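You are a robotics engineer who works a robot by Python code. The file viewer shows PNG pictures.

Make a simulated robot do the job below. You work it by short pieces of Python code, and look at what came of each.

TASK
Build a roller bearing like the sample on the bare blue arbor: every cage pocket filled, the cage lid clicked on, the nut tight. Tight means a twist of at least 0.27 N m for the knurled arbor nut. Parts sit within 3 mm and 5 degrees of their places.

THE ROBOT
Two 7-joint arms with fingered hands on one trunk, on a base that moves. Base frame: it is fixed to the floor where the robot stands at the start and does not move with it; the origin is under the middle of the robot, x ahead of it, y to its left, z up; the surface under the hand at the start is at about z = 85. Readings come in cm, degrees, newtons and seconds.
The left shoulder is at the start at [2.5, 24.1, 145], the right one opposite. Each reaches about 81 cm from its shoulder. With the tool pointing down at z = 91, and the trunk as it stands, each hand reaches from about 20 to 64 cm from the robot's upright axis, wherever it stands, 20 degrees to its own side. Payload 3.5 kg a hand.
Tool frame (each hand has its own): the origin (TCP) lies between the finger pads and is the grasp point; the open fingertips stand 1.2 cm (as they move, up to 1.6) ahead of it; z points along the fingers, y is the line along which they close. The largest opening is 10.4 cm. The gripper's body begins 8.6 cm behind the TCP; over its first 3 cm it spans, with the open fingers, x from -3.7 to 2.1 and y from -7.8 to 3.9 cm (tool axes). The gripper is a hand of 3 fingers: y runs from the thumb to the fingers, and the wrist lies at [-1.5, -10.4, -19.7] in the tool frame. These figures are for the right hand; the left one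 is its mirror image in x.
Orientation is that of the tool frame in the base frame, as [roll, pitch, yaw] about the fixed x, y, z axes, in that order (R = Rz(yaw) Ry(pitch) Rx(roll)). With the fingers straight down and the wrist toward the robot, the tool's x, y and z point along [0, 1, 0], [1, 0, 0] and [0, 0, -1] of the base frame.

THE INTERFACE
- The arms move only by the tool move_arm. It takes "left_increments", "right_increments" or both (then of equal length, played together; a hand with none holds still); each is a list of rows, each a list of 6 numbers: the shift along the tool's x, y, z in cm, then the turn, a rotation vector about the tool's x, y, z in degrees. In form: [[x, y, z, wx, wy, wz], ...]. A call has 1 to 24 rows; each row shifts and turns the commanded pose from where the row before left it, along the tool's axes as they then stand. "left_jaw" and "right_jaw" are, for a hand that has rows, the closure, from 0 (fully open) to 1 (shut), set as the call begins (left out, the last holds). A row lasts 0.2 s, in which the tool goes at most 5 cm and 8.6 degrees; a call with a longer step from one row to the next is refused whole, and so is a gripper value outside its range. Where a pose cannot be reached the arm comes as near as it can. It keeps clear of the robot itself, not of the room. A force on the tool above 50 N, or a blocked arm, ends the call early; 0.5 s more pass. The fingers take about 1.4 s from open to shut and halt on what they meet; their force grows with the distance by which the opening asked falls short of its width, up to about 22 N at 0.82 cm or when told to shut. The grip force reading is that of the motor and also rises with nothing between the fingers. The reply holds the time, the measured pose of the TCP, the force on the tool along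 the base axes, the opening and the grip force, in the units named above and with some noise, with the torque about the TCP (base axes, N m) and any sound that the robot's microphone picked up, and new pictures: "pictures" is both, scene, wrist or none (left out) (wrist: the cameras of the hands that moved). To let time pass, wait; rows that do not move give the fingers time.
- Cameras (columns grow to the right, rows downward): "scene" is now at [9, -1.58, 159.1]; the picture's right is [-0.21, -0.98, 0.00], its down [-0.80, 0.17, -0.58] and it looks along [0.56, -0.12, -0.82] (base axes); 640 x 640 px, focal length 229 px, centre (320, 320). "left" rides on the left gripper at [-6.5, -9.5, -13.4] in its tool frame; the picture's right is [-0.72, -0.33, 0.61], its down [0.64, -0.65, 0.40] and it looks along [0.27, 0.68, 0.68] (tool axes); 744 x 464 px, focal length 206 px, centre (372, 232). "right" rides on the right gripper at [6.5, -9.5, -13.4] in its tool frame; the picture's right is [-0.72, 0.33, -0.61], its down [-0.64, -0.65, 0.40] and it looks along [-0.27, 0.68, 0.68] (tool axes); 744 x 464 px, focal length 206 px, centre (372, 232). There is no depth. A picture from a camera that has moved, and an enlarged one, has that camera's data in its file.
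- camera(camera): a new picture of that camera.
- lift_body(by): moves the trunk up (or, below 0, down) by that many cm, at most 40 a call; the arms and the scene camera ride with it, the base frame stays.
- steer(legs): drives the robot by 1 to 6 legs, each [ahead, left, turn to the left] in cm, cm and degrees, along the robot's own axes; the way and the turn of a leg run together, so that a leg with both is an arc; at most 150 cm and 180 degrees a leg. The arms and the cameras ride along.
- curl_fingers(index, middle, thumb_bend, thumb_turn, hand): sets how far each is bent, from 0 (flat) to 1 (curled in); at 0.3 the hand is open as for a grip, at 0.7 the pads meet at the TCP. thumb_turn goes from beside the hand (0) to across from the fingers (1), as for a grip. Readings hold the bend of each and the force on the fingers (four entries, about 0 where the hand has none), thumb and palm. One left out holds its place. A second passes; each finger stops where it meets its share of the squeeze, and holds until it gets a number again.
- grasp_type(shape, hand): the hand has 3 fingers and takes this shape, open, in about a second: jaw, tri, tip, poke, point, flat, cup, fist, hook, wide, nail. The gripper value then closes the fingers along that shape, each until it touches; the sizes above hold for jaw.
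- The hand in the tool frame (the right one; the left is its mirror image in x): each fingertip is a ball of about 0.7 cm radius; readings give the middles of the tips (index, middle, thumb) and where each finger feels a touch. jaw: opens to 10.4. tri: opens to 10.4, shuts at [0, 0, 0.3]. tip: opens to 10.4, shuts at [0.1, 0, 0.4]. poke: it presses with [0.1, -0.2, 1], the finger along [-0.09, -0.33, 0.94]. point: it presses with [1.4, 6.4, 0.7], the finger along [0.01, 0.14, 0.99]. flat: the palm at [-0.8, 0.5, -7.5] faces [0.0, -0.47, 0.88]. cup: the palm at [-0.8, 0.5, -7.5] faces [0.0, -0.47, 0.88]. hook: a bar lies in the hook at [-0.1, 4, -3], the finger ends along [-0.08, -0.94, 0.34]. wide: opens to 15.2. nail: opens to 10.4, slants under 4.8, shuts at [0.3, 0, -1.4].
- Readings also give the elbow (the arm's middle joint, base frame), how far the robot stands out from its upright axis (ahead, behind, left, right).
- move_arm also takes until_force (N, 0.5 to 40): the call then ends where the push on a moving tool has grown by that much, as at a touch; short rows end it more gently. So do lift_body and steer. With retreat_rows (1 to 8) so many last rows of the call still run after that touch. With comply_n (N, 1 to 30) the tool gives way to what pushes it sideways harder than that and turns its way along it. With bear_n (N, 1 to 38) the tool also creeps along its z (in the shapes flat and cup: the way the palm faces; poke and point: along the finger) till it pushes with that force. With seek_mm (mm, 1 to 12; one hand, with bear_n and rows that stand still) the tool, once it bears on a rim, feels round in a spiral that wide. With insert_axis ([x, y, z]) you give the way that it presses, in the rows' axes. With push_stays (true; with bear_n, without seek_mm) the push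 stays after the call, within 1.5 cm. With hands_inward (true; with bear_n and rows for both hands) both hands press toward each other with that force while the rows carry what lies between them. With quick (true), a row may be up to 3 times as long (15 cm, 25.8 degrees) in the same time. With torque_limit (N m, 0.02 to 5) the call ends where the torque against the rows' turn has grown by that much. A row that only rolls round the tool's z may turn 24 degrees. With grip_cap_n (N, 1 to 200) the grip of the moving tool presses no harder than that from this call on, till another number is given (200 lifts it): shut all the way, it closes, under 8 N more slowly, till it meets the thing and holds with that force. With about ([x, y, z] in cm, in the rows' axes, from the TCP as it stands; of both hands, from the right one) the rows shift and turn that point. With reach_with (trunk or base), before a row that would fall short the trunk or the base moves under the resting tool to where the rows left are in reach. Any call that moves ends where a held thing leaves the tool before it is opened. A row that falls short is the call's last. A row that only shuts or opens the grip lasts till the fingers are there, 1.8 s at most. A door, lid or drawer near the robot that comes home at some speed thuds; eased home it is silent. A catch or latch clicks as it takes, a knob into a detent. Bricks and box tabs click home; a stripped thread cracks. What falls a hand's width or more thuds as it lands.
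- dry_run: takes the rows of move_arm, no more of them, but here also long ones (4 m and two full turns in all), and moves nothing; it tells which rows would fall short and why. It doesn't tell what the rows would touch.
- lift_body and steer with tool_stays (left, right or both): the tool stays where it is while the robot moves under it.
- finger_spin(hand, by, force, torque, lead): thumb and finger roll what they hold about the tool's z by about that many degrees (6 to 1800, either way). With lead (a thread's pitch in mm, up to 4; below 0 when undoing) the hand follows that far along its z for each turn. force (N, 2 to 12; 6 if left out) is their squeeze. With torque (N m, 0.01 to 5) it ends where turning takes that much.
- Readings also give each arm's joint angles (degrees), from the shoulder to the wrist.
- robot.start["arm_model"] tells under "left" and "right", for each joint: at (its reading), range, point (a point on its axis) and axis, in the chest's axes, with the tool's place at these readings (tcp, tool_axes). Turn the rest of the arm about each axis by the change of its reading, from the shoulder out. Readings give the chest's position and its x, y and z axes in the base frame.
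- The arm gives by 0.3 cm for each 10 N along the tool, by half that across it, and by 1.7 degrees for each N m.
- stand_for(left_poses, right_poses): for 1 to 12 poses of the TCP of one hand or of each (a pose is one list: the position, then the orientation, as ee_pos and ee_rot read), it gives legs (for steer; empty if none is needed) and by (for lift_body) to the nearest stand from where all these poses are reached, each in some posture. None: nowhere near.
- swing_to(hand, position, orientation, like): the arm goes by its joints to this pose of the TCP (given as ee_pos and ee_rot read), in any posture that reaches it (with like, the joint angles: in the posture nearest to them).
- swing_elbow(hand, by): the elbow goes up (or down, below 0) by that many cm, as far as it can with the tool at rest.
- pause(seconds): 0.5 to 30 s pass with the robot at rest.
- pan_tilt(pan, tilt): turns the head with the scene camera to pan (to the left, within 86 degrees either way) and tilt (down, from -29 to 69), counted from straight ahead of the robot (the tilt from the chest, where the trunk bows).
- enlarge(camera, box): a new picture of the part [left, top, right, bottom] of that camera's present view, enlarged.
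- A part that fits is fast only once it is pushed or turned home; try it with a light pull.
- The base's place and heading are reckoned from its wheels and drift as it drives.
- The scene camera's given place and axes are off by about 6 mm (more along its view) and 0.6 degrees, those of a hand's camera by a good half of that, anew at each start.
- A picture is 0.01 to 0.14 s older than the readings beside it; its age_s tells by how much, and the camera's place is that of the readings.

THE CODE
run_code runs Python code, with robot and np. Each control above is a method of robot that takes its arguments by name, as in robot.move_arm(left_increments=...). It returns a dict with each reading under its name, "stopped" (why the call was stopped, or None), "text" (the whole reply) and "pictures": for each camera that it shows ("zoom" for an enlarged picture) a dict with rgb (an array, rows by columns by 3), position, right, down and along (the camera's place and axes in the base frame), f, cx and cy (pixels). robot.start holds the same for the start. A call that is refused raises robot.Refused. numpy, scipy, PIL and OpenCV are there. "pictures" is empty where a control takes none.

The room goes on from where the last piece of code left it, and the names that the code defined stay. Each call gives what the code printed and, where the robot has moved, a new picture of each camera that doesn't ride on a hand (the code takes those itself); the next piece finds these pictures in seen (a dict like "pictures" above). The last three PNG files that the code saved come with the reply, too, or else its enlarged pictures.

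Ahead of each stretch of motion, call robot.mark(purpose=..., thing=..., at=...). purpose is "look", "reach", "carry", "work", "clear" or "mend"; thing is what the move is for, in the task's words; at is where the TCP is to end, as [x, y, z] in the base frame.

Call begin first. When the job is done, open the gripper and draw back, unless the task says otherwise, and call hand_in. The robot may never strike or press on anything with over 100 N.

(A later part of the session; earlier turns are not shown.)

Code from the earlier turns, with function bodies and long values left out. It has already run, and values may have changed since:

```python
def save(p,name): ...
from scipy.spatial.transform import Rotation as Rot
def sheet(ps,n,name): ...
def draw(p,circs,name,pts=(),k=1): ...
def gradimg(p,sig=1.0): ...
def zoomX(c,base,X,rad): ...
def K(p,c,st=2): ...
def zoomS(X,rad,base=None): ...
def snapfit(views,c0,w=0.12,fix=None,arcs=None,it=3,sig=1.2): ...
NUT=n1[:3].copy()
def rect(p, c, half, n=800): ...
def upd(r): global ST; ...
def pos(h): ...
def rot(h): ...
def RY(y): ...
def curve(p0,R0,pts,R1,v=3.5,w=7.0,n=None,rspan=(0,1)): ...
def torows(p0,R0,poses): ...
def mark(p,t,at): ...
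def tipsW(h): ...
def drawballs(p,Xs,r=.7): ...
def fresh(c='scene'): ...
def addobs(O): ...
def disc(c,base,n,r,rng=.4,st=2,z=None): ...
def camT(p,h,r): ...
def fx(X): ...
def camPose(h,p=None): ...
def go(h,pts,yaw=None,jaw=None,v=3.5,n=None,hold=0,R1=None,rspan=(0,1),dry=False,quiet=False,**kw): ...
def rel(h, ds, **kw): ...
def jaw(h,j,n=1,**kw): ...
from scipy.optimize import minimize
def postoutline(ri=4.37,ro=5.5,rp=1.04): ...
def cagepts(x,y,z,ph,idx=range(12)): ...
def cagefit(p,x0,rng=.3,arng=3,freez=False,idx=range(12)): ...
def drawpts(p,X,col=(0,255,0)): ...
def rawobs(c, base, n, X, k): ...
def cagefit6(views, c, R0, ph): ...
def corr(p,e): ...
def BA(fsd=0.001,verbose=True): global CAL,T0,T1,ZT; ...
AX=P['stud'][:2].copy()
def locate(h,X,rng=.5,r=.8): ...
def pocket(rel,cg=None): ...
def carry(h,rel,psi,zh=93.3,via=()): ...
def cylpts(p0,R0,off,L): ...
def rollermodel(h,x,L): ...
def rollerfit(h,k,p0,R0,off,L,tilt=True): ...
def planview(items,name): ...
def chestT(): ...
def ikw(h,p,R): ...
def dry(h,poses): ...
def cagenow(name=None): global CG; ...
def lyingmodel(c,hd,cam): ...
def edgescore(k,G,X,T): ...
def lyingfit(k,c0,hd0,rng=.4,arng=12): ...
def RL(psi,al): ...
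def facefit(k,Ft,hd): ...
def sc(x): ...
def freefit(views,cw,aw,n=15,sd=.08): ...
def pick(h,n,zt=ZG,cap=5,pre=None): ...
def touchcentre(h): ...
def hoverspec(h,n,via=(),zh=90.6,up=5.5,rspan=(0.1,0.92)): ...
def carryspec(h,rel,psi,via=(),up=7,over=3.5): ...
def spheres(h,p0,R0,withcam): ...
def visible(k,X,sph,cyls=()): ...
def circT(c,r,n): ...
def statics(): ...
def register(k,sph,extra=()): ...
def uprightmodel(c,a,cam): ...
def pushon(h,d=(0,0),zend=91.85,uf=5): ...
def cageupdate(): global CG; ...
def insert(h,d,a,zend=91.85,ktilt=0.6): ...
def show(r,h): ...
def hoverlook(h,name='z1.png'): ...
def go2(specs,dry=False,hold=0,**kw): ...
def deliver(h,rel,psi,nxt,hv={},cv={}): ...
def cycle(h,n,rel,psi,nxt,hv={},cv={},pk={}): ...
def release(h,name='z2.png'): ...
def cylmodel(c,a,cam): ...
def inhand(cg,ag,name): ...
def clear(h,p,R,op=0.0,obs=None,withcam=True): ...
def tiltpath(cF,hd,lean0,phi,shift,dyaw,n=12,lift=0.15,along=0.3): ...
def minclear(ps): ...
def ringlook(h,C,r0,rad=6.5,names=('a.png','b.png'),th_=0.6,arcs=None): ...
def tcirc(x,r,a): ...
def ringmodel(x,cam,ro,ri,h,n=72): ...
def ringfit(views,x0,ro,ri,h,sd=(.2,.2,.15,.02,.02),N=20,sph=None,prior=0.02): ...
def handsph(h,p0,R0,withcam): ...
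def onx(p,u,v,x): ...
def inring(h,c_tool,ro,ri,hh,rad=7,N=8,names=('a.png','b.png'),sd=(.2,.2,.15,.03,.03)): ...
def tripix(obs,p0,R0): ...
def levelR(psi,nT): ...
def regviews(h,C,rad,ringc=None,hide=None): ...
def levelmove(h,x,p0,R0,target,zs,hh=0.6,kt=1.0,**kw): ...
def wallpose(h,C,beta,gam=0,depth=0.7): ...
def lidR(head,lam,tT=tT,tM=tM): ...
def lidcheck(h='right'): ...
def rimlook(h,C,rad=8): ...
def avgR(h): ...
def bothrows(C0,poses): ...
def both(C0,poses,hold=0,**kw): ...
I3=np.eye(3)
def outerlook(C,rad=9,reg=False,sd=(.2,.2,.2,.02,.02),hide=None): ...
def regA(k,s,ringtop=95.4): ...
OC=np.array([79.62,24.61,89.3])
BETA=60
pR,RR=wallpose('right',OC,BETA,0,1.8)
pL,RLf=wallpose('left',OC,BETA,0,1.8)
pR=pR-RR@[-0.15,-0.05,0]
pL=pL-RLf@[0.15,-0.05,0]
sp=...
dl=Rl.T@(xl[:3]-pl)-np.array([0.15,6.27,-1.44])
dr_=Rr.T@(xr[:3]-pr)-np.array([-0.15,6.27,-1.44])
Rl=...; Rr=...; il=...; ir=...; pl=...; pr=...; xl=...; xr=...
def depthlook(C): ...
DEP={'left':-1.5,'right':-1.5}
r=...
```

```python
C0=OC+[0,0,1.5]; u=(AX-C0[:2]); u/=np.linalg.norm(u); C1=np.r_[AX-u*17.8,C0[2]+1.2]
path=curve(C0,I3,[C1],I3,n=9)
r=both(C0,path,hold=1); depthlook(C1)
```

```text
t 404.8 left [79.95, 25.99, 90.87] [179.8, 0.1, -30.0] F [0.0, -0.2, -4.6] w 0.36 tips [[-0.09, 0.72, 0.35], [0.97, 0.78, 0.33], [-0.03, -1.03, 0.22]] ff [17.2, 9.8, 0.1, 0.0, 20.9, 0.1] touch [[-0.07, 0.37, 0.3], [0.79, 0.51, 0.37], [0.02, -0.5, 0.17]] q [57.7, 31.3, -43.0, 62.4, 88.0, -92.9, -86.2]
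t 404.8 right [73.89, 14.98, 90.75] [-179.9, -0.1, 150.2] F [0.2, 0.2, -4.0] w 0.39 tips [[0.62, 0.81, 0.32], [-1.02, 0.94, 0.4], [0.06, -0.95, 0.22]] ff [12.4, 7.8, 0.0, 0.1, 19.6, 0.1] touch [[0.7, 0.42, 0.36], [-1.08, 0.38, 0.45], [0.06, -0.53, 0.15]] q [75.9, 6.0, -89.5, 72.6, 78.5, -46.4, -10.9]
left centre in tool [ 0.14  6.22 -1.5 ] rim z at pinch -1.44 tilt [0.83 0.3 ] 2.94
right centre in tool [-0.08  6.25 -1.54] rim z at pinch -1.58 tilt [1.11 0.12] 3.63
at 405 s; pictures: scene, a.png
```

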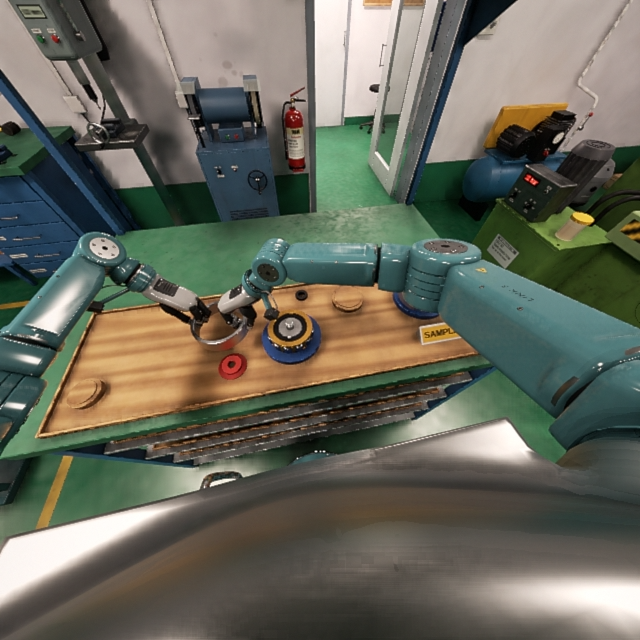

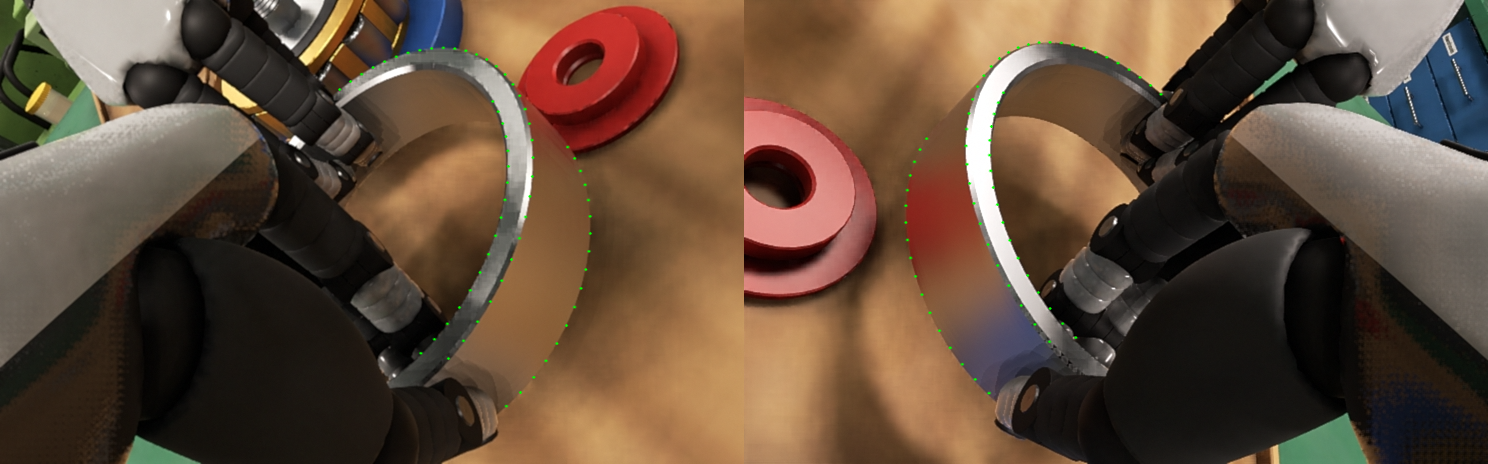

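```python
pl,pr=camPose('left')[0],camPose('right')[0]; C0=(pl+pr)/2+[0,0,1.5]; print(C0)
C1=np.r_[AX-u*12.5,98.55]
path=curve(C0,I3,[C0+[0,0,5],C1],I3,n=14)
print([np.round([np.linalg.norm(C[:2]-AX),C[2]-3.6],1).tolist() for C,_ in path])
r=both(C0,path); depthlook(C1)
```

```text
[77.   20.52 92.26]
[[18.0, 88.8], [18.0, 89.2], [17.9, 90.0], [17.7, 90.8], [17.4, 91.5], [17.0, 92.2], [16.5, 92.9], [15.9, 93.4], [15.2, 93.9], [14.5, 94.3], [13.8, 94.6], [13.1, 94.8], [12.6, 94.9], [12.5, 95.0]]
t 408.1 left [77.23, 21.16, 97.09] [179.8, 0.1, -30.0] F [-0.5, -0.9, -3.9] w 0.3 tips [[-0.5, 0.77, 0.42], [0.97, 0.78, 0.33], [-0.13, -0.98, 0.31]] ff [13.7, 7.5, 0.0, 0.1, 19.2, 0.0] touch [[-0.55, 0.44, 0.42], [1.07, 0.41, 0.47], [-0.04, -0.49, 0.37]] q [59.9, 30.3, -42.0, 76.3, 88.8, -95.5, -70.1]
t 408.1 right [70.94, 10.22, 96.95] [-179.9, -0.2, 150.3] F [0.4, 1.7, -5.3] w 0.47 tips [[0.32, 0.69, 0.28], [-1.1, 0.85, 0.38], [-0.11, -1.0, 0.19]] ff [11.6, 8.6, 0.0, 0.0, 18.8, 0.1] touch [[0.3, 0.26, 0.29], [-1.19, 0.39, 0.46], [-0.1, -0.52, 0.11]] q [82.9, 18.6, -88.3, 90.7, 81.0, -51.0, -4.5]
left centre in tool [ 0.07  6.21 -1.49] rim z at pinch -1.41 tilt [0.86 0.49] 2.5
right centre in tool [-0.26  6.15 -1.52] rim z at pinch -1.6 tilt [ 2.1  -0.16] 3.2
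at 408 s; pictures: scene, a.png
```

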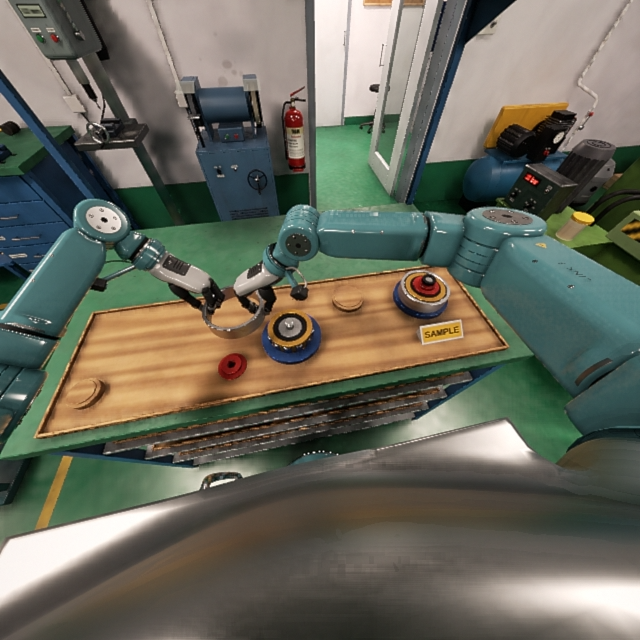

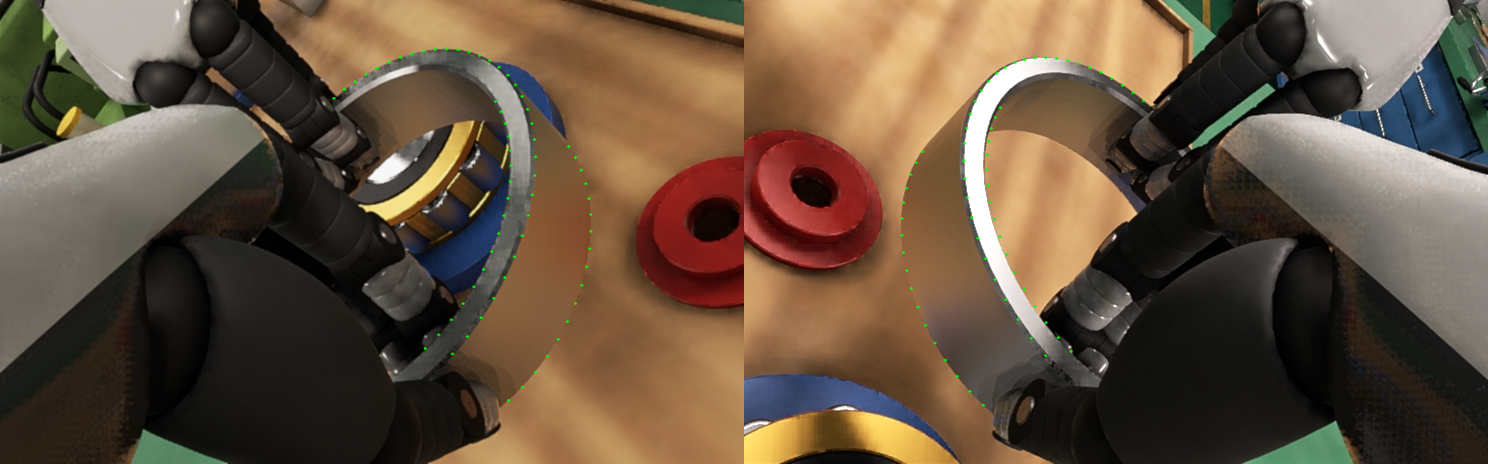

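```python
pl,pr=camPose('left')[0],camPose('right')[0]; C0=(pl+pr+pos('left')+pos('right'))/4+[0,0,1.5]
T=np.array([*AX,95.4])
path=curve(C0,I3,[np.r_[AX,98.7],T],I3,n=19)
print([np.round([np.linalg.norm(C[:2]-AX),C[2]-3.6],1).tolist() for C,_ in path])
if all(C[2]-3.6>94.45 for C,_ in path if np.linalg.norm(C[:2]-AX)>4.2):
    r=both(C0,path,hold=1)
else:
    path=curve(C0,I3,[np.r_[AX-u*4,98.7],np.r_[AX,98.7],T],I3,n=19); print([np.round([np.linalg.norm(C[:2]-AX),C[2]-3.6],1).tolist() for C,_ in path])
    assert all(C[2]-3.6>94.45 for C,_ in path if np.linalg.norm(C[:2]-AX)>4.2)
    r=both(C0,path,hold=1)
if not r['stopped']:
    x,vs=outerlook(T,rad=10,reg=regA,sd=(.2,.2,.15,.025,.025)); print('to axis',AX-x[:2])
```

```text
[[12.3, 94.9], [11.9, 94.9], [11.4, 94.9], [10.5, 94.9], [9.6, 94.9], [8.7, 94.8], [7.9, 94.8], [7.0, 94.8], [6.1, 94.7], [5.2, 94.6], [4.3, 94.5], [3.4, 94.3], [2.5, 94.1], [1.7, 93.8], [0.9, 93.3], [0.3, 92.8], [0.1, 92.3], [0.0, 91.9], [0.0, 91.8]]
t 412.2 left [70.88, 10.37, 93.82] [179.8, 0.0, -29.9] F [0.1, -1.1, -3.6] w 0.32 tips [[-0.85, 0.77, 0.42], [1.04, 0.89, 0.38], [-0.17, -1.02, 0.28]] ff [16.0, 6.5, 0.0, 0.0, 20.3, 0.0] touch [[-0.89, 0.44, 0.43], [1.0, 0.41, 0.43], [0.0, -0.55, 0.25]] q [56.3, 19.9, -48.7, 82.9, 80.9, -86.6, -57.6]
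t 412.2 right [64.48, -0.43, 93.78] [-179.8, -0.2, 150.4] F [-0.7, 0.9, -4.6] w 0.36 tips [[0.68, 0.83, 0.32], [-1.25, 0.77, 0.32], [-0.24, -1.02, 0.2]] ff [10.2, 10.3, 0.0, 0.1, 18.4, 0.0] touch [[0.72, 0.29, 0.43], [-1.42, 0.39, 0.31], [-0.17, -0.58, 0.18]] q [77.9, 41.0, -89.1, 107.5, 81.2, -47.6, -11.5]
left reg [-0.03  0.12  0.  ] 4.37 174
right reg [ 0.11 -0.3   0.  ] 5.11 180
outer [67.77  4.95 95.25] [ 1.5  -0.23] 12.31
to axis [-0.04  0.11]
at 412 s; pictures: scene, a.png, b.png, c.png
```

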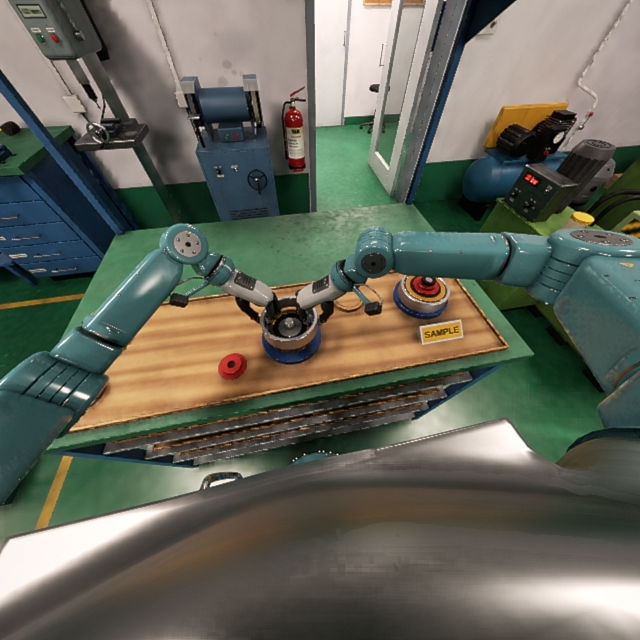

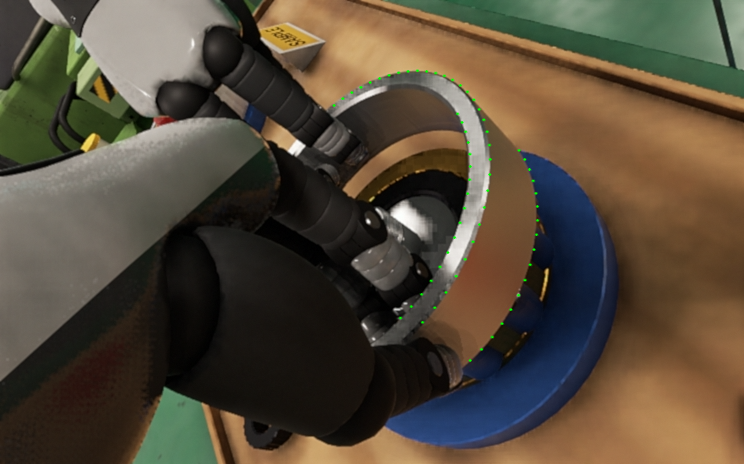

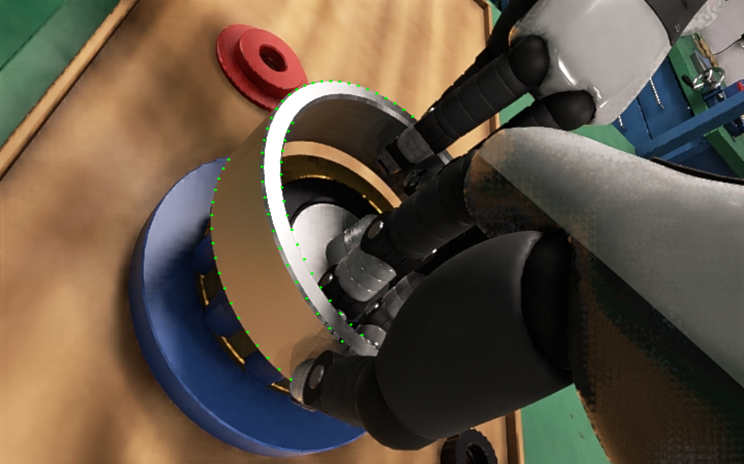

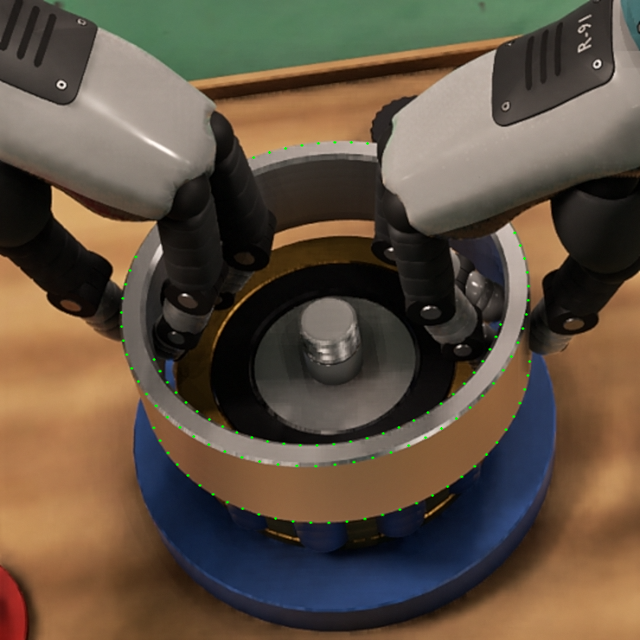

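```python
n=np.array([x[3],x[4],1.]); n/=np.linalg.norm(n); Cm=x[:3]-1.8*n; dR=Rot.from_rotvec(np.cross(n,[0,0,1])).as_matrix()
zs=[0.1,0.3,0.55,0.8,1.0,1.15,1.3,1.45,1.6,1.75,1.9]
r=both(Cm,[(np.r_[AX,Cm[2]-z],dR) for z in zs],until_force=5)
zt=(pos('left')[2]+pos('right')[2])/2+1.48
x,vs=outerlook(np.r_[AX,zt],rad=10,reg=lambda k,s:regA(k,s,zt),sd=(.15,.15,.15,.025,.025)); print('to axis',AX-x[:2],'bottom',x[2]-3.6)
```

```text
t 414.8 left [70.96, 10.65, 92.54] [-179.6, -1.1, -30.0] F [-0.6, -1.4, -2.6] w 0.3 tips [[-0.34, 0.83, 0.45], [1.04, 0.89, 0.38], [0.08, -0.87, 0.25]] ff [16.1, 6.6, 0.0, 0.1, 20.5, 0.0] touch [[-0.38, 0.56, 0.49], [0.97, 0.39, 0.4], [0.09, -0.44, 0.3]] q [54.9, 20.3, -49.3, 83.6, 79.4, -84.9, -58.8]
   > stopped in row 10 (right hand): the force on the tool changed by as much as was asked; the commanded pose now lies on the row's line, as far along as the tool got
t 414.8 right [64.56, -0.36, 92.33] [179.6, 1.1, 150.3] F [-0.7, -0.3, -2.7] w 0.38 tips [[0.64, 0.69, 0.32], [-1.12, 0.79, 0.31], [-0.13, -1.14, 0.29]] ff [14.8, 8.2, 0.0, 0.0, 19.3, 0.0] touch [[0.54, 0.39, 0.51], [-1.15, 0.34, 0.31], [-0.1, -0.59, 0.35]] q [76.1, 41.0, -89.7, 107.5, 77.8, -45.5, -11.0]
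   > stopped in row 10 (right hand): the force on the tool changed by as much as was asked; the commanded pose now lies on the row's line, as far along as the tool got
left reg [0.1  0.12 0.  ] 3.94 192
right reg [-0.01 -0.28  0.  ] 4.47 186
outer [67.84  4.95 93.92] [0.3  0.14] 12.47
to axis [-0.11  0.11] bottom 90.31779352971917
at 415 s; pictures: scene, a.png, b.png, c.png
```

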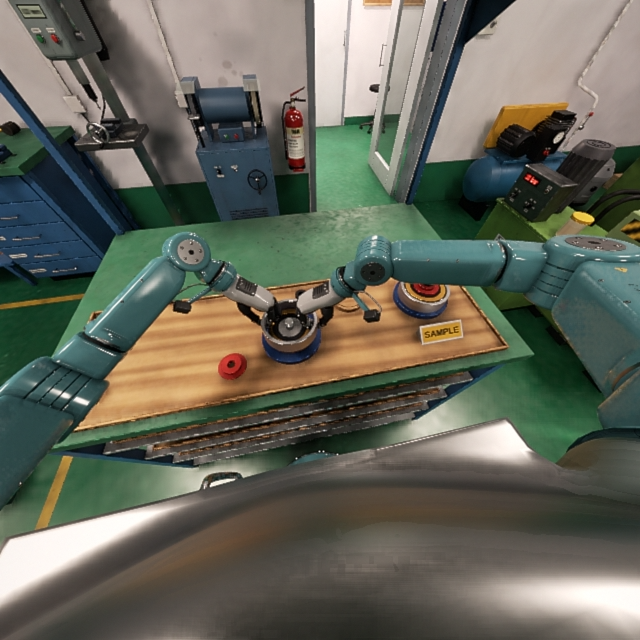

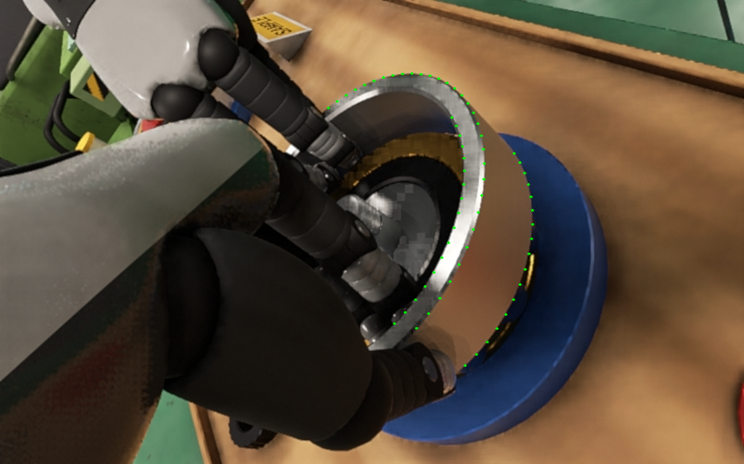

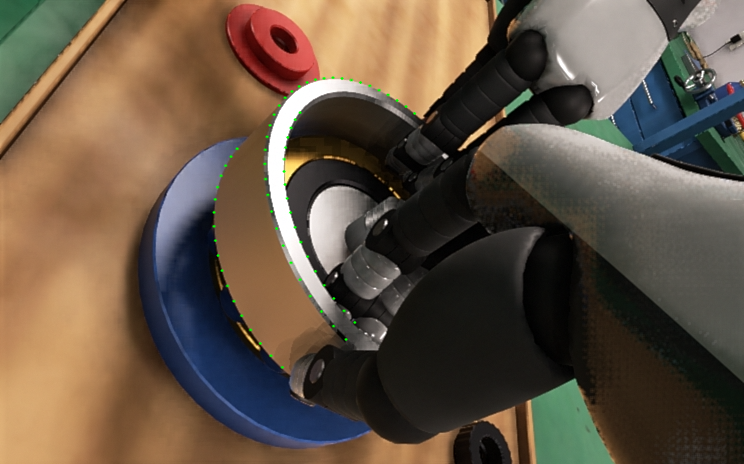

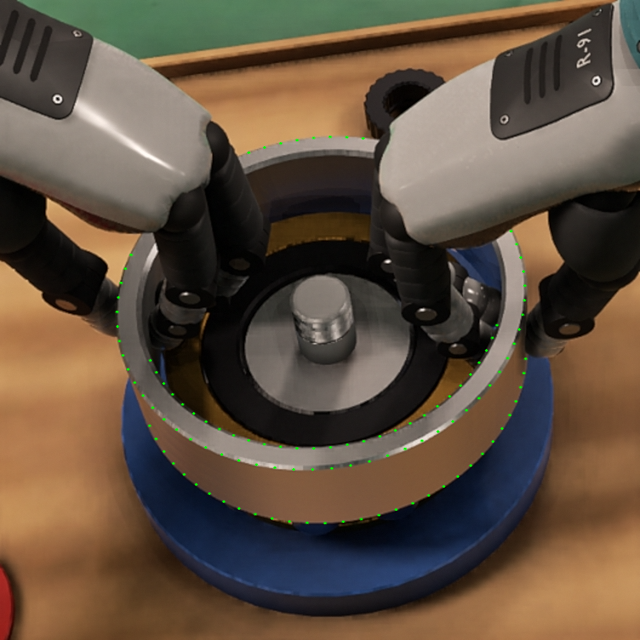

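```python
r=both(x[:3],[(x[:3]+[-0.09,0.09,0.04],I3)])
mark('work','outer ring',pos('right'))
r=upd(robot.move_arm(left_increments=[[0.]*6]*3,right_increments=[[0.]*6]*3,grip_cap_n=5)); show(r,'left'); show(r,'right')
def outercheck(z0,sdz=.5):
    return outerlook(np.r_[AX,z0],rad=10,reg=lambda k,s:regA(k,s,z0),sd=(.1,.1,sdz,.025,.025))
ks=zoomS([*AX,91],10,fresh('scene')); draw(ks,[[*AX,93.9,6.72],[*AX,91.12,6.72]],'a.png')
```

```text
t 415.4 left [70.75, 10.71, 92.58] [-179.6, -1.2, -30.0] F [-0.5, 0.4, -3.9] w 0.31 tips [[-0.34, 0.83, 0.45], [1.04, 0.89, 0.38], [0.08, -0.87, 0.25]] ff [13.8, 6.9, 0.1, 0.0, 20.4, 0.0] touch [[-0.37, 0.42, 0.41], [1.03, 0.37, 0.41], [0.17, -0.39, 0.17]] q [54.7, 20.7, -49.2, 84.2, 79.4, -85.0, -58.5]
t 415.4 right [64.65, -0.25, 92.55] [179.6, 1.2, 150.3] F [2.0, 0.4, -2.9] w 0.36 tips [[0.73, 0.68, 0.33], [-1.12, 0.79, 0.31], [0.02, -1.08, 0.33]] ff [13.7, 9.3, 0.1, 0.0, 19.3, 0.0] touch [[0.83, 0.43, 0.43], [-1.25, 0.34, 0.16], [-0.04, -0.62, 0.24]] q [76.2, 40.9, -89.6, 107.7, 77.6, -45.6, -10.7]
t 416.5 left [70.74, 10.72, 92.59] [-179.5, -1.2, -30.0] F [0.5, -1.3, -4.1] w 0.49 tips [[-0.54, 1.0, 0.39], [1.03, 0.99, 0.39], [-0.05, -0.93, 0.37]] ff [4.2, 1.7, 0.0, 0.1, 4.6, 0.0] touch [[-0.77, 0.53, 0.56], [1.25, 0.36, 0.44], [0.03, -0.36, 0.26]] q [54.7, 20.7, -49.2, 84.2, 79.4, -85.0, -58.5]
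t 416.5 right [64.57, -0.25, 92.58] [179.5, 1.1, 150.4] F [-1.4, 0.5, -1.8] w 0.52 tips [[0.74, 0.72, 0.43], [-1.09, 0.89, 0.37], [0.08, -1.22, 0.3]] ff [5.7, 3.4, 0.0, 0.0, 4.9, 0.0] touch [[0.89, 0.62, 0.8], [-1.08, 0.39, 0.35], [0.08, -0.57, 0.26]] q [76.1, 41.0, -89.6, 107.8, 77.6, -45.6, -10.7]
at 416 s; pictures: scene, a.png
```

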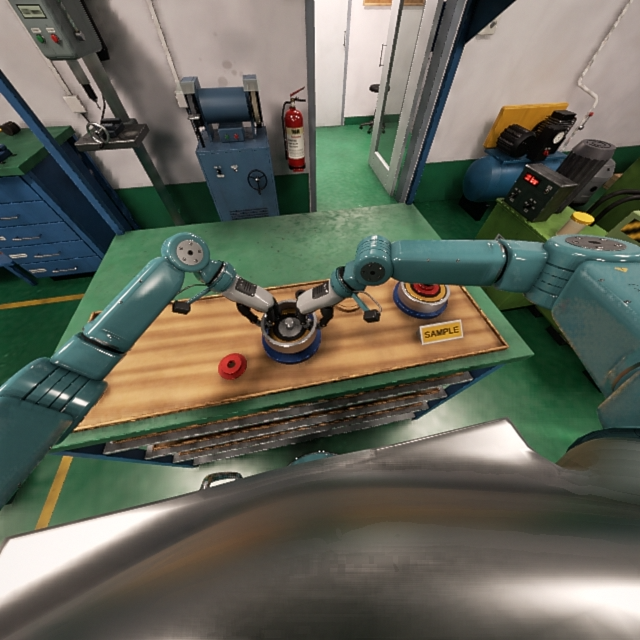

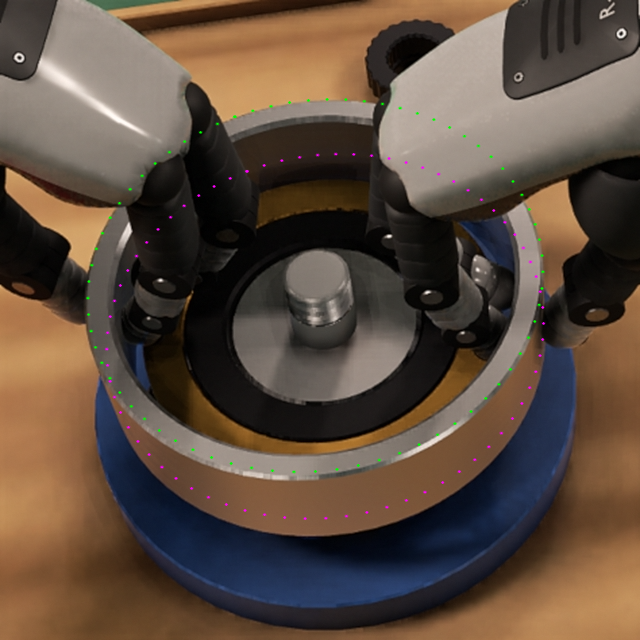

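```python
r=upd(robot.move_arm(left_increments=[[0.]*6]*3,right_increments=[[0.]*6]*3,grip_cap_n=2)); show(r,'left'); show(r,'right')
ks=zoomS([*AX,91],10,fresh('scene')); draw(ks,[[*AX,93.9,6.72],[*AX,91.12,6.72]],'a.png')
```

```text
t 417.3 left [70.68, 10.7, 92.86] [-179.5, -1.2, -30.1] F [0.7, -0.6, 0.9] w 0.0 tips [[-0.63, 0.24, 0.36], [1.09, 0.33, 0.38], [-0.03, -0.79, 0.48]] ff [0.1, 0.0, 0.0, 0.0, 0.0, 0.0] touch None q [54.9, 20.6, -49.2, 84.2, 79.5, -85.2, -58.4]
   > stopped in row 2 (left hand): the held thing left the tool; the commanded pose is now the measured one
t 417.3 right [64.6, -0.23, 92.67] [179.5, 1.3, 150.3] F [0.7, 0.4, 0.2] w 0.01 tips [[0.55, 0.51, 0.37], [-1.09, 0.23, 0.42], [-0.03, -0.79, 0.31]] ff [0.1, 0.0, 0.0, 0.0, 0.1, 0.0] touch None q [76.2, 41.0, -89.5, 107.8, 77.6, -45.8, -10.5]
   > stopped in row 2 (left hand): the held thing left the tool; the commanded pose is now the measured one
at 418 s; pictures: scene, a.png
```

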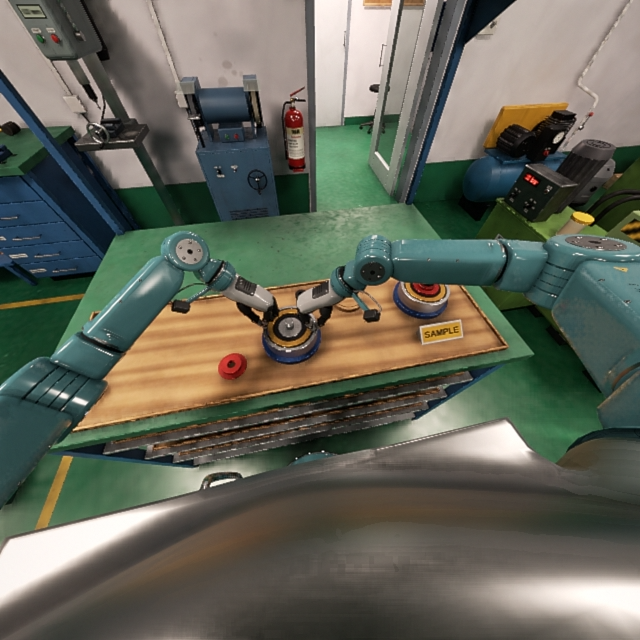

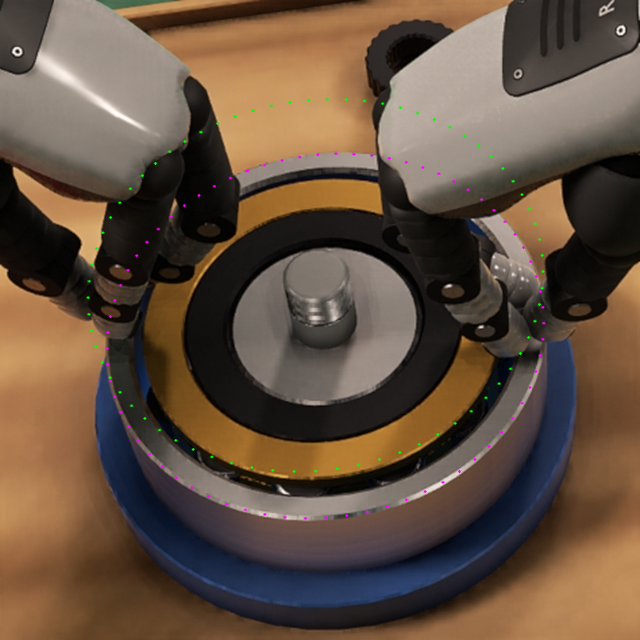

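```python
RD=np.array([66.86,21.42,86.95]); NT=fx(NUT)
pl,pr=camPose('left')[0],camPose('right')[0]
mark('reach','washer',[RD[0],RD[1],87.2])
sp={'left':dict(pts=[pl+[0.5,1.5,4.5],RD+[0,0,8],RD+[0,0,3.6]],R1=RY(-45),rspan=(0.2,1),jaw=0.42),'right':dict(pts=[pr+[0.5,-2,4.5],NT+[-1,-1,9],NT+[0,0,3.8]],R1=RY(55),jaw=0.5)}
for h in sp:
    path=curve(*camPose(h),sp[h]['pts'],sp[h]['R1'],n=13,rspan=sp[h].get('rspan',(0,1)))
    OB={'stud':(AX,1.0,93.8),'asm':(AX,6.75,91.3)}
    print(h,[min([9]+[v[0] for k_,v in clear(h,p,R,op=3.5,obs=OB).items() if k_!='floor']) for p,R in path])
go2(sp,dry=True)
```

```text
left [0.54, 1.37, 9, 9, 9, 9, 9, 9, 9, 9, 9, 9, 9]
right [0.38, 1.21, 9, 9, 9, 9, 9, 9, 9, 9, 9, 9, 9]
17 every row is in reach
left fingertips at the last pose, as now bent (base frame): [[66.7, 20.6, 90.2], [67.8, 21.9, 90.2], [66.4, 21.7, 90.3]]
right fingertips at the last pose, as now bent (base frame): [[79.7, -2.6, 90.7], [81.0, -3.7, 90.8], [79.6, -3.8, 90.8]]
at 418 s; pictures: scene
```

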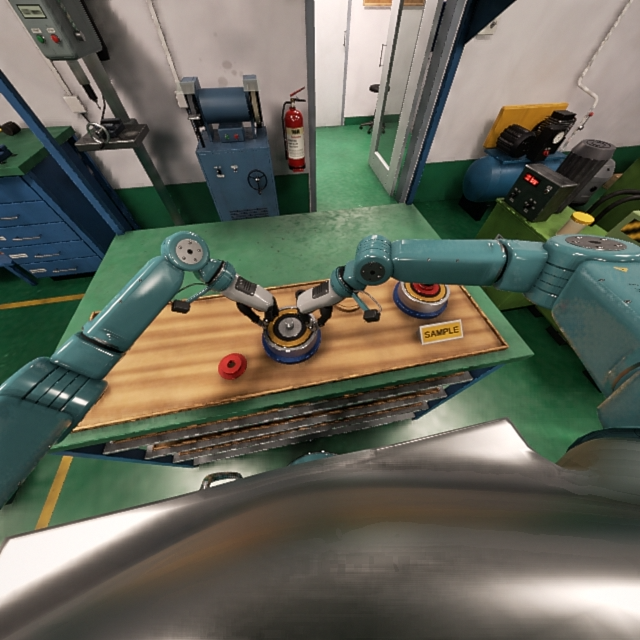

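```python
for h in sp: sp[h].pop('jaw')
r=go2(sp,grip_cap_n=8)
r=upd(robot.grasp_type(shape='tip',hand='left')); show(r,'left')
b=fresh('left'); p0,R0=camPose('left',b); k=K(zoomX('left',b,RD,4.5),'left'); ks=zoomS(RD,5,fresh('scene'))
for nm,z,rr,arcs in (('hub top',86.95,2.36,None),('hole',86.95,1.1,None),('flange top',86.1,3.45,(60,300))):
    print(nm,snapfit([k,ks],[*RD[:2],z,rr],w=0.15,arcs=arcs))
cs=[[*RD,2.36],[*RD,1.1],[*RD[:2],86.1,3.45],[*RD[:2],86.1,2.4]]
draw(k,cs,'a.png',k=1.5); draw(ks,cs,'b.png',k=1.3)
x,s,ims=ringfit([zoomS([*AX,90],10,fresh('scene'))],[*AX,91.12,0,0],6.72,5.97,3.55,N=8,sd=(.1,.1,.1,.01,.01)); print('outer',x); save(ims[0],'c.png')
```

```text
t 421.5 left [66.8, 21.47, 90.72] [179.9, 0.2, 45.3] F [0.3, -0.4, 0.4] w 0.0 tips [[-0.58, 0.42, 0.38], [1.08, 0.15, 0.37], [0.04, -0.41, 0.27]] ff [0.0, 0.0, 0.1, 0.0, 0.0, 0.1] touch None q [21.9, 40.4, -37.3, 130.4, 29.8, -77.3, 25.1]
   cam-pose [66.69 21.55 90.64] err [-0.17  0.13  0.09] rot err [-0.17  0.16  0.33]
t 421.5 right [79.81, -3.17, 90.96] [179.9, 0.0, 145.3] F [0.1, 0.4, -0.2] w 0.01 tips [[0.63, 0.26, 0.45], [-1.13, 0.15, 0.3], [-0.11, -0.53, 0.21]] ff [0.1, 0.0, 0.1, 0.0, 0.0, 0.0] touch None q [76.1, 18.2, -81.4, 56.9, 97.4, -51.8, -42.0]
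   cam-pose [79.91 -3.26 90.99] err [ 0.03 -0.02  0.09] rot err [ 0.03 -0.17  0.09]
t 422.6 left [66.8, 21.47, 90.74] [179.8, 0.2, 45.2] F [0.6, 0.5, 0.7] w 9.59 tips [[-0.04, 5.41, 0.42], [0.84, -0.48, -4.4], [-0.06, -5.3, 0.33]] ff [0.1, 0.1, 0.1, 0.0, 0.0, 0.0] touch None q [21.9, 40.4, -37.3, 130.4, 29.8, -77.3, 25.1]
hub top [ 66.92  21.47  86.88   2.39   0.01 177.  ]
hole [ 66.92  21.47  86.85   1.02   0.   179.  ]
flange top [ 66.93  21.48  85.97   3.5    0.   103.  ]
outer [67.67  5.07 91.14 -0.01  0.01]
at 423 s; pictures: scene, a.png, b.png, c.png
```

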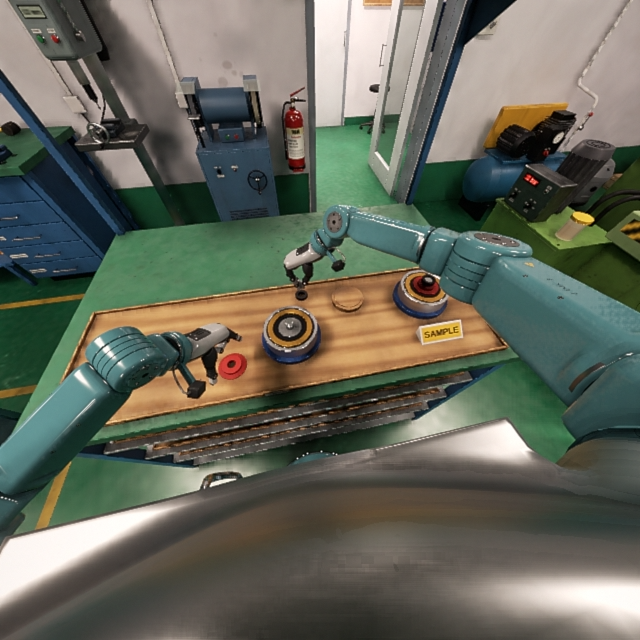

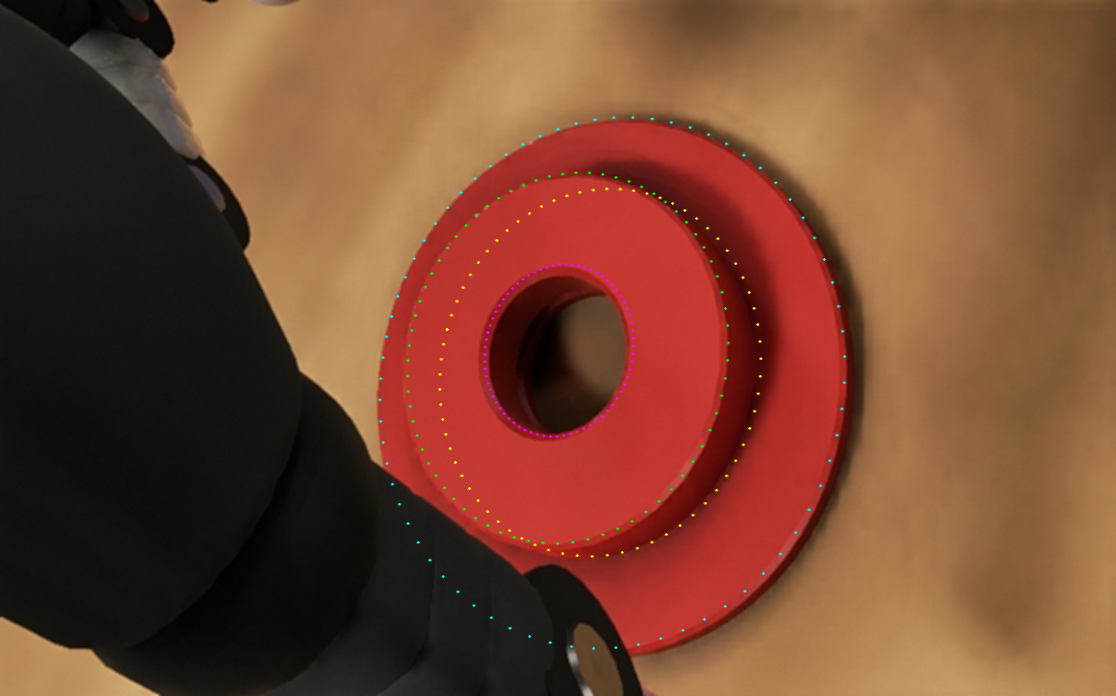

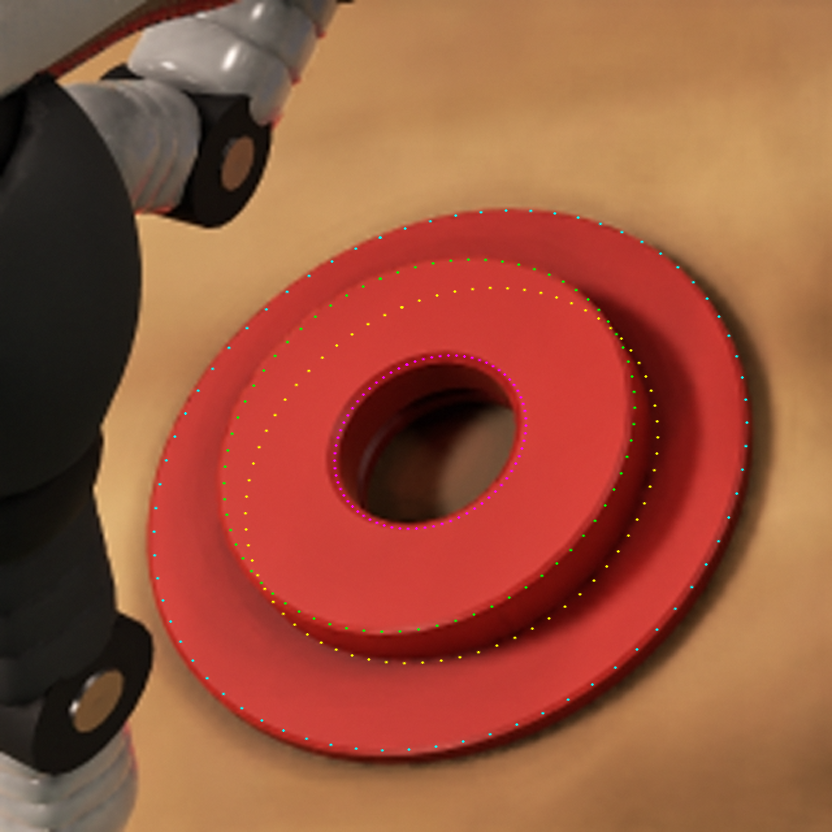

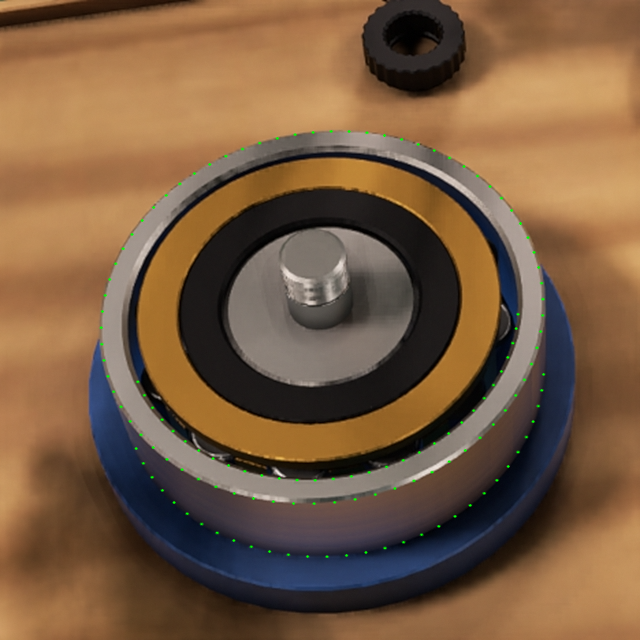

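```python
RD=np.array([66.92,21.47,86.88]); R1=RY(-45); g=np.array([RD[0],RD[1],87.1])-R1@[-0.03,-0.05,0]
p0,R0=camPose('left')
poses=curve(p0,R0,[g+[0,0,2.0],g+[0,0,1.3]],R1,n=4)+[(g+[0,0,z],R1) for z in (1.0,0.6,0.3,0.12,0.0,-0.1,-0.2)]
r=upd(robot.move_arm(left_increments=torows(p0,R0,poses),left_jaw=0.45,until_force=2)); show(r,'left')
b=fresh('left'); p0,R0=camPose('left',b); k=K(zoomX('left',b,RD,4.5),'left')
f=snapfit([k],[*RD,1.02],w=0.2,fix=[2,3]); print(f,R0.T@(f[:3]-p0)); ks=zoomS(RD,5,fresh('scene'))
tw=[p0+R0@t for t in r['left_fingertips']]; draw(k,[f[:4],[*f[:3],2.39]],'a.png',tw); draw(ks,[[*RD,2.39]],'b.png',tw)
```

```text
t 425.4 left [67.06, 21.36, 87.23] [179.9, 0.1, 44.7] F [1.6, -1.0, 0.4] w 5.74 tips [[-0.03, 3.59, 0.41], [0.99, -0.43, -4.72], [-0.01, -3.58, 0.29]] ff [0.0, 0.0, 0.0, 0.1, 0.9, 0.0] touch [None, None, [-0.05, -3.59, 0.97]] q [19.4, 39.6, -39.1, 125.1, 27.1, -71.0, 22.9]
   > stopped in row 10 (left hand): the force on the tool changed by as much as was asked; the commanded pose now lies on the row's line, as far along as the tool got
[66.89 21.47 86.88  1.02  0.01 89.  ] [-0.04 -0.24  0.29]
at 425 s; pictures: scene, a.png, b.png
```

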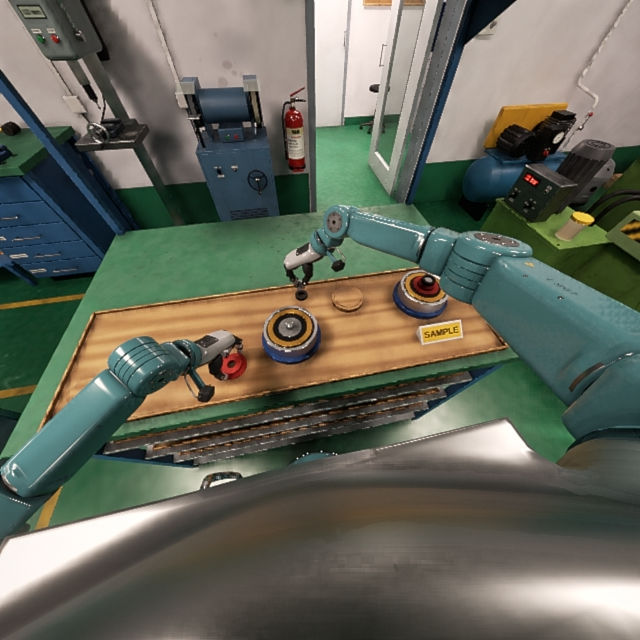

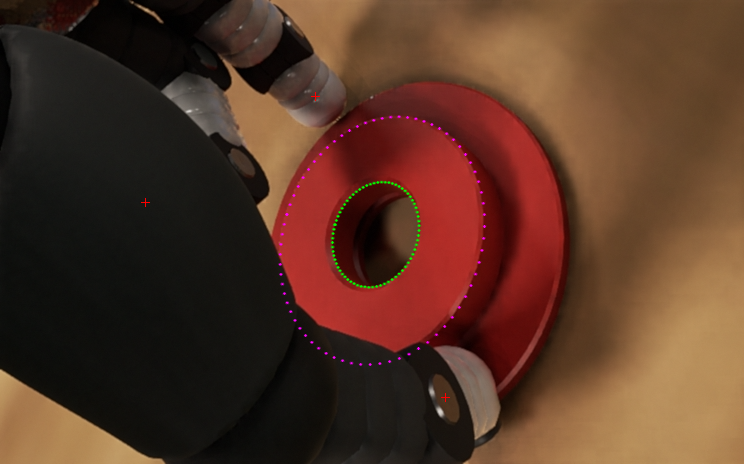

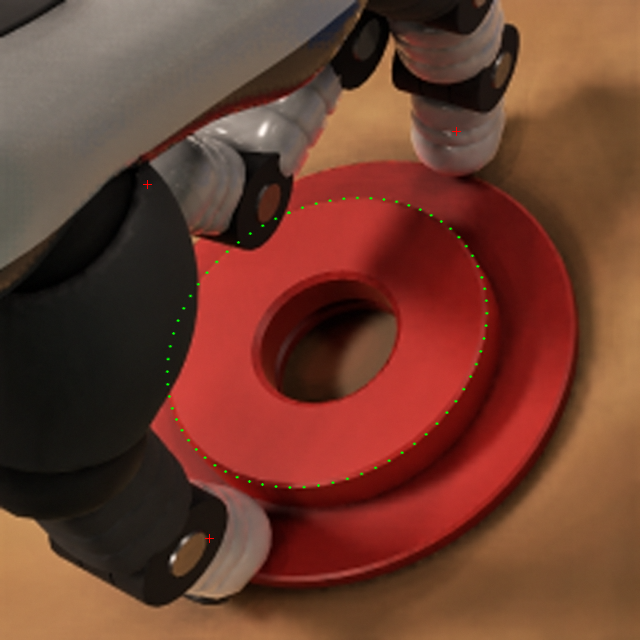

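```python
r=upd(robot.move_arm(left_increments=[[0,-0.15,0.02,0,0,0]],left_jaw=1.0,grip_cap_n=8))
r=jaw('left',1.0,n=3,grip_cap_n=8)
def washerlook(h='left',cT=(0,-0.1,0.2),reg=False,names=('a.png','b.png','c.png')):
    b=fresh(h); p0,R0=camPose(h,b); c=p0+R0@np.asarray(cT,float); o='right'
    views=[(K(zoomX(h,b,c-[0,0,.8],5.5),h),handsph(h,p0,R0,False)),(zoomS(c-[0,0,.8],6,fresh('scene')),handsph(h,p0,R0,True))]
    if reg:
        bo=fresh(o); s1=handsph(h,p0,R0,True); s2=handsph(o,*camPose(o,bo),False)
        views.append((K(zoomX(o,bo,c-[0,0,1.5],7),o),(np.concatenate([s1[0],s2[0]]),np.concatenate([s1[1],s2[1]]))))
        for i in (0,2):
            sh=regB(*views[i],c); print('reg',i,sh); views[i]=(dict(views[i][0],position=views[i][0]['position']-sh),views[i][1])
            if i==0: p0=p0-sh; c=c-sh
    a=np.linspace(0,2*np.pi,60,endpoint=False); x0=np.r_[c,0,0]; sd=np.array([.15,.15,.12,.03,.03])
    def mod(x,cam):
        X1,T1,nn=tcirc(x,2.37,a); X2,T2,_=tcirc(x,1.08,a); X3,T3,_=tcirc(x,3.5,a); X3=X3-0.9*nn
        near=((cam-tcirc(x0,3.5,a)[0])*(tcirc(x0,3.5,a)[0]-x0[:3])).sum(1)>0
        return np.concatenate([X1,X2,X3,X3[near]-0.33*nn]),np.concatenate([T1,T2,T3,T3[near]])
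    Gs=[gradimg(p,1.5) for p,_ in views]; oks=[visible(p,mod(x0,p['position'])[0],s,[(c,2.3,c[2]-0.85,c[2]-0.1)]) for p,s in views]
    def sc(z):
        x=x0+z*sd; t=0
        for (p,_),G,ok in zip(views,Gs,oks):
            if ok.sum()>8: X,T_=mod(x,p['position']); t+=edgescore(p,G,X[ok],T_[ok])*ok.sum()/100
        return t-0.03*(z**2).sum()
    rs=np.random.RandomState(1); best=None
    for i in range(16):
        z0=rs.randn(5)*(0.8 if i else 0); s=minimize(lambda z:-sc(z),z0,method='Nelder-Mead',options=dict(initial_simplex=z0+np.r_[np.zeros((1,5)),np.eye(5)*.4],xatol=1e-2,fatol=1e-3))
        if best is None or s.fun<best.fun: best=s
    x=x0+best.x*sd; print('washer',x[:3],np.degrees(x[3:]),round(-best.fun,2),'tool',R0.T@(x[:3]-p0))
    for (p,_),ok,nm in zip(views,oks,names): save(drawpts(p,mod(x,p['position'])[0][ok]),nm)
    return x,p0,R0
ff=r['left_finger forces']
if min(ff[0],ff[4])>4:
    mark('carry','washer',[*AX,92.85])
    r=rel('left',[[0,0,.15],[0,0,.35],[0,0,.55],[0,0,.45],[0,0,0]]); x,p0,R0=washerlook()
```

```text
t 427.0 left [66.97, 21.39, 87.23] [179.9, 0.1, 44.7] F [1.7, -0.6, 3.5] w 4.77 tips [[0.02, 3.09, 0.41], [0.88, -0.43, -5.41], [0.0, -3.32, 0.28]] ff [7.0, 0.1, 0.1, 0.1, 6.1, 0.1] touch [[0.0, 3.38, 1.2], None, [0.02, -3.54, 1.02]] q [19.2, 39.9, -38.9, 125.5, 27.2, -71.0, 23.0]
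t 428.4 left [67.02, 21.34, 88.53] [179.8, 0.1, 44.7] F [-0.6, 0.1, 0.7] w 2.14 tips [[-0.03, 1.75, 0.44], [0.92, -0.44, -4.66], [0.05, -2.05, 0.32]] ff [0.0, 0.1, 0.1, 0.0, 0.1, 0.0] touch None q [20.1, 40.1, -38.4, 127.3, 28.1, -73.1, 23.5]
   > stopped in row 5 (left hand): the held thing left the tool; the commanded pose is now the measured one
   cam-pose [66.84 21.38 88.45]
washer [66.23 21.4  88.03] [-5.98 -1.86] 5.01 tool [-0.42 -0.44  0.42]
at 429 s; pictures: scene, a.png, b.png
```

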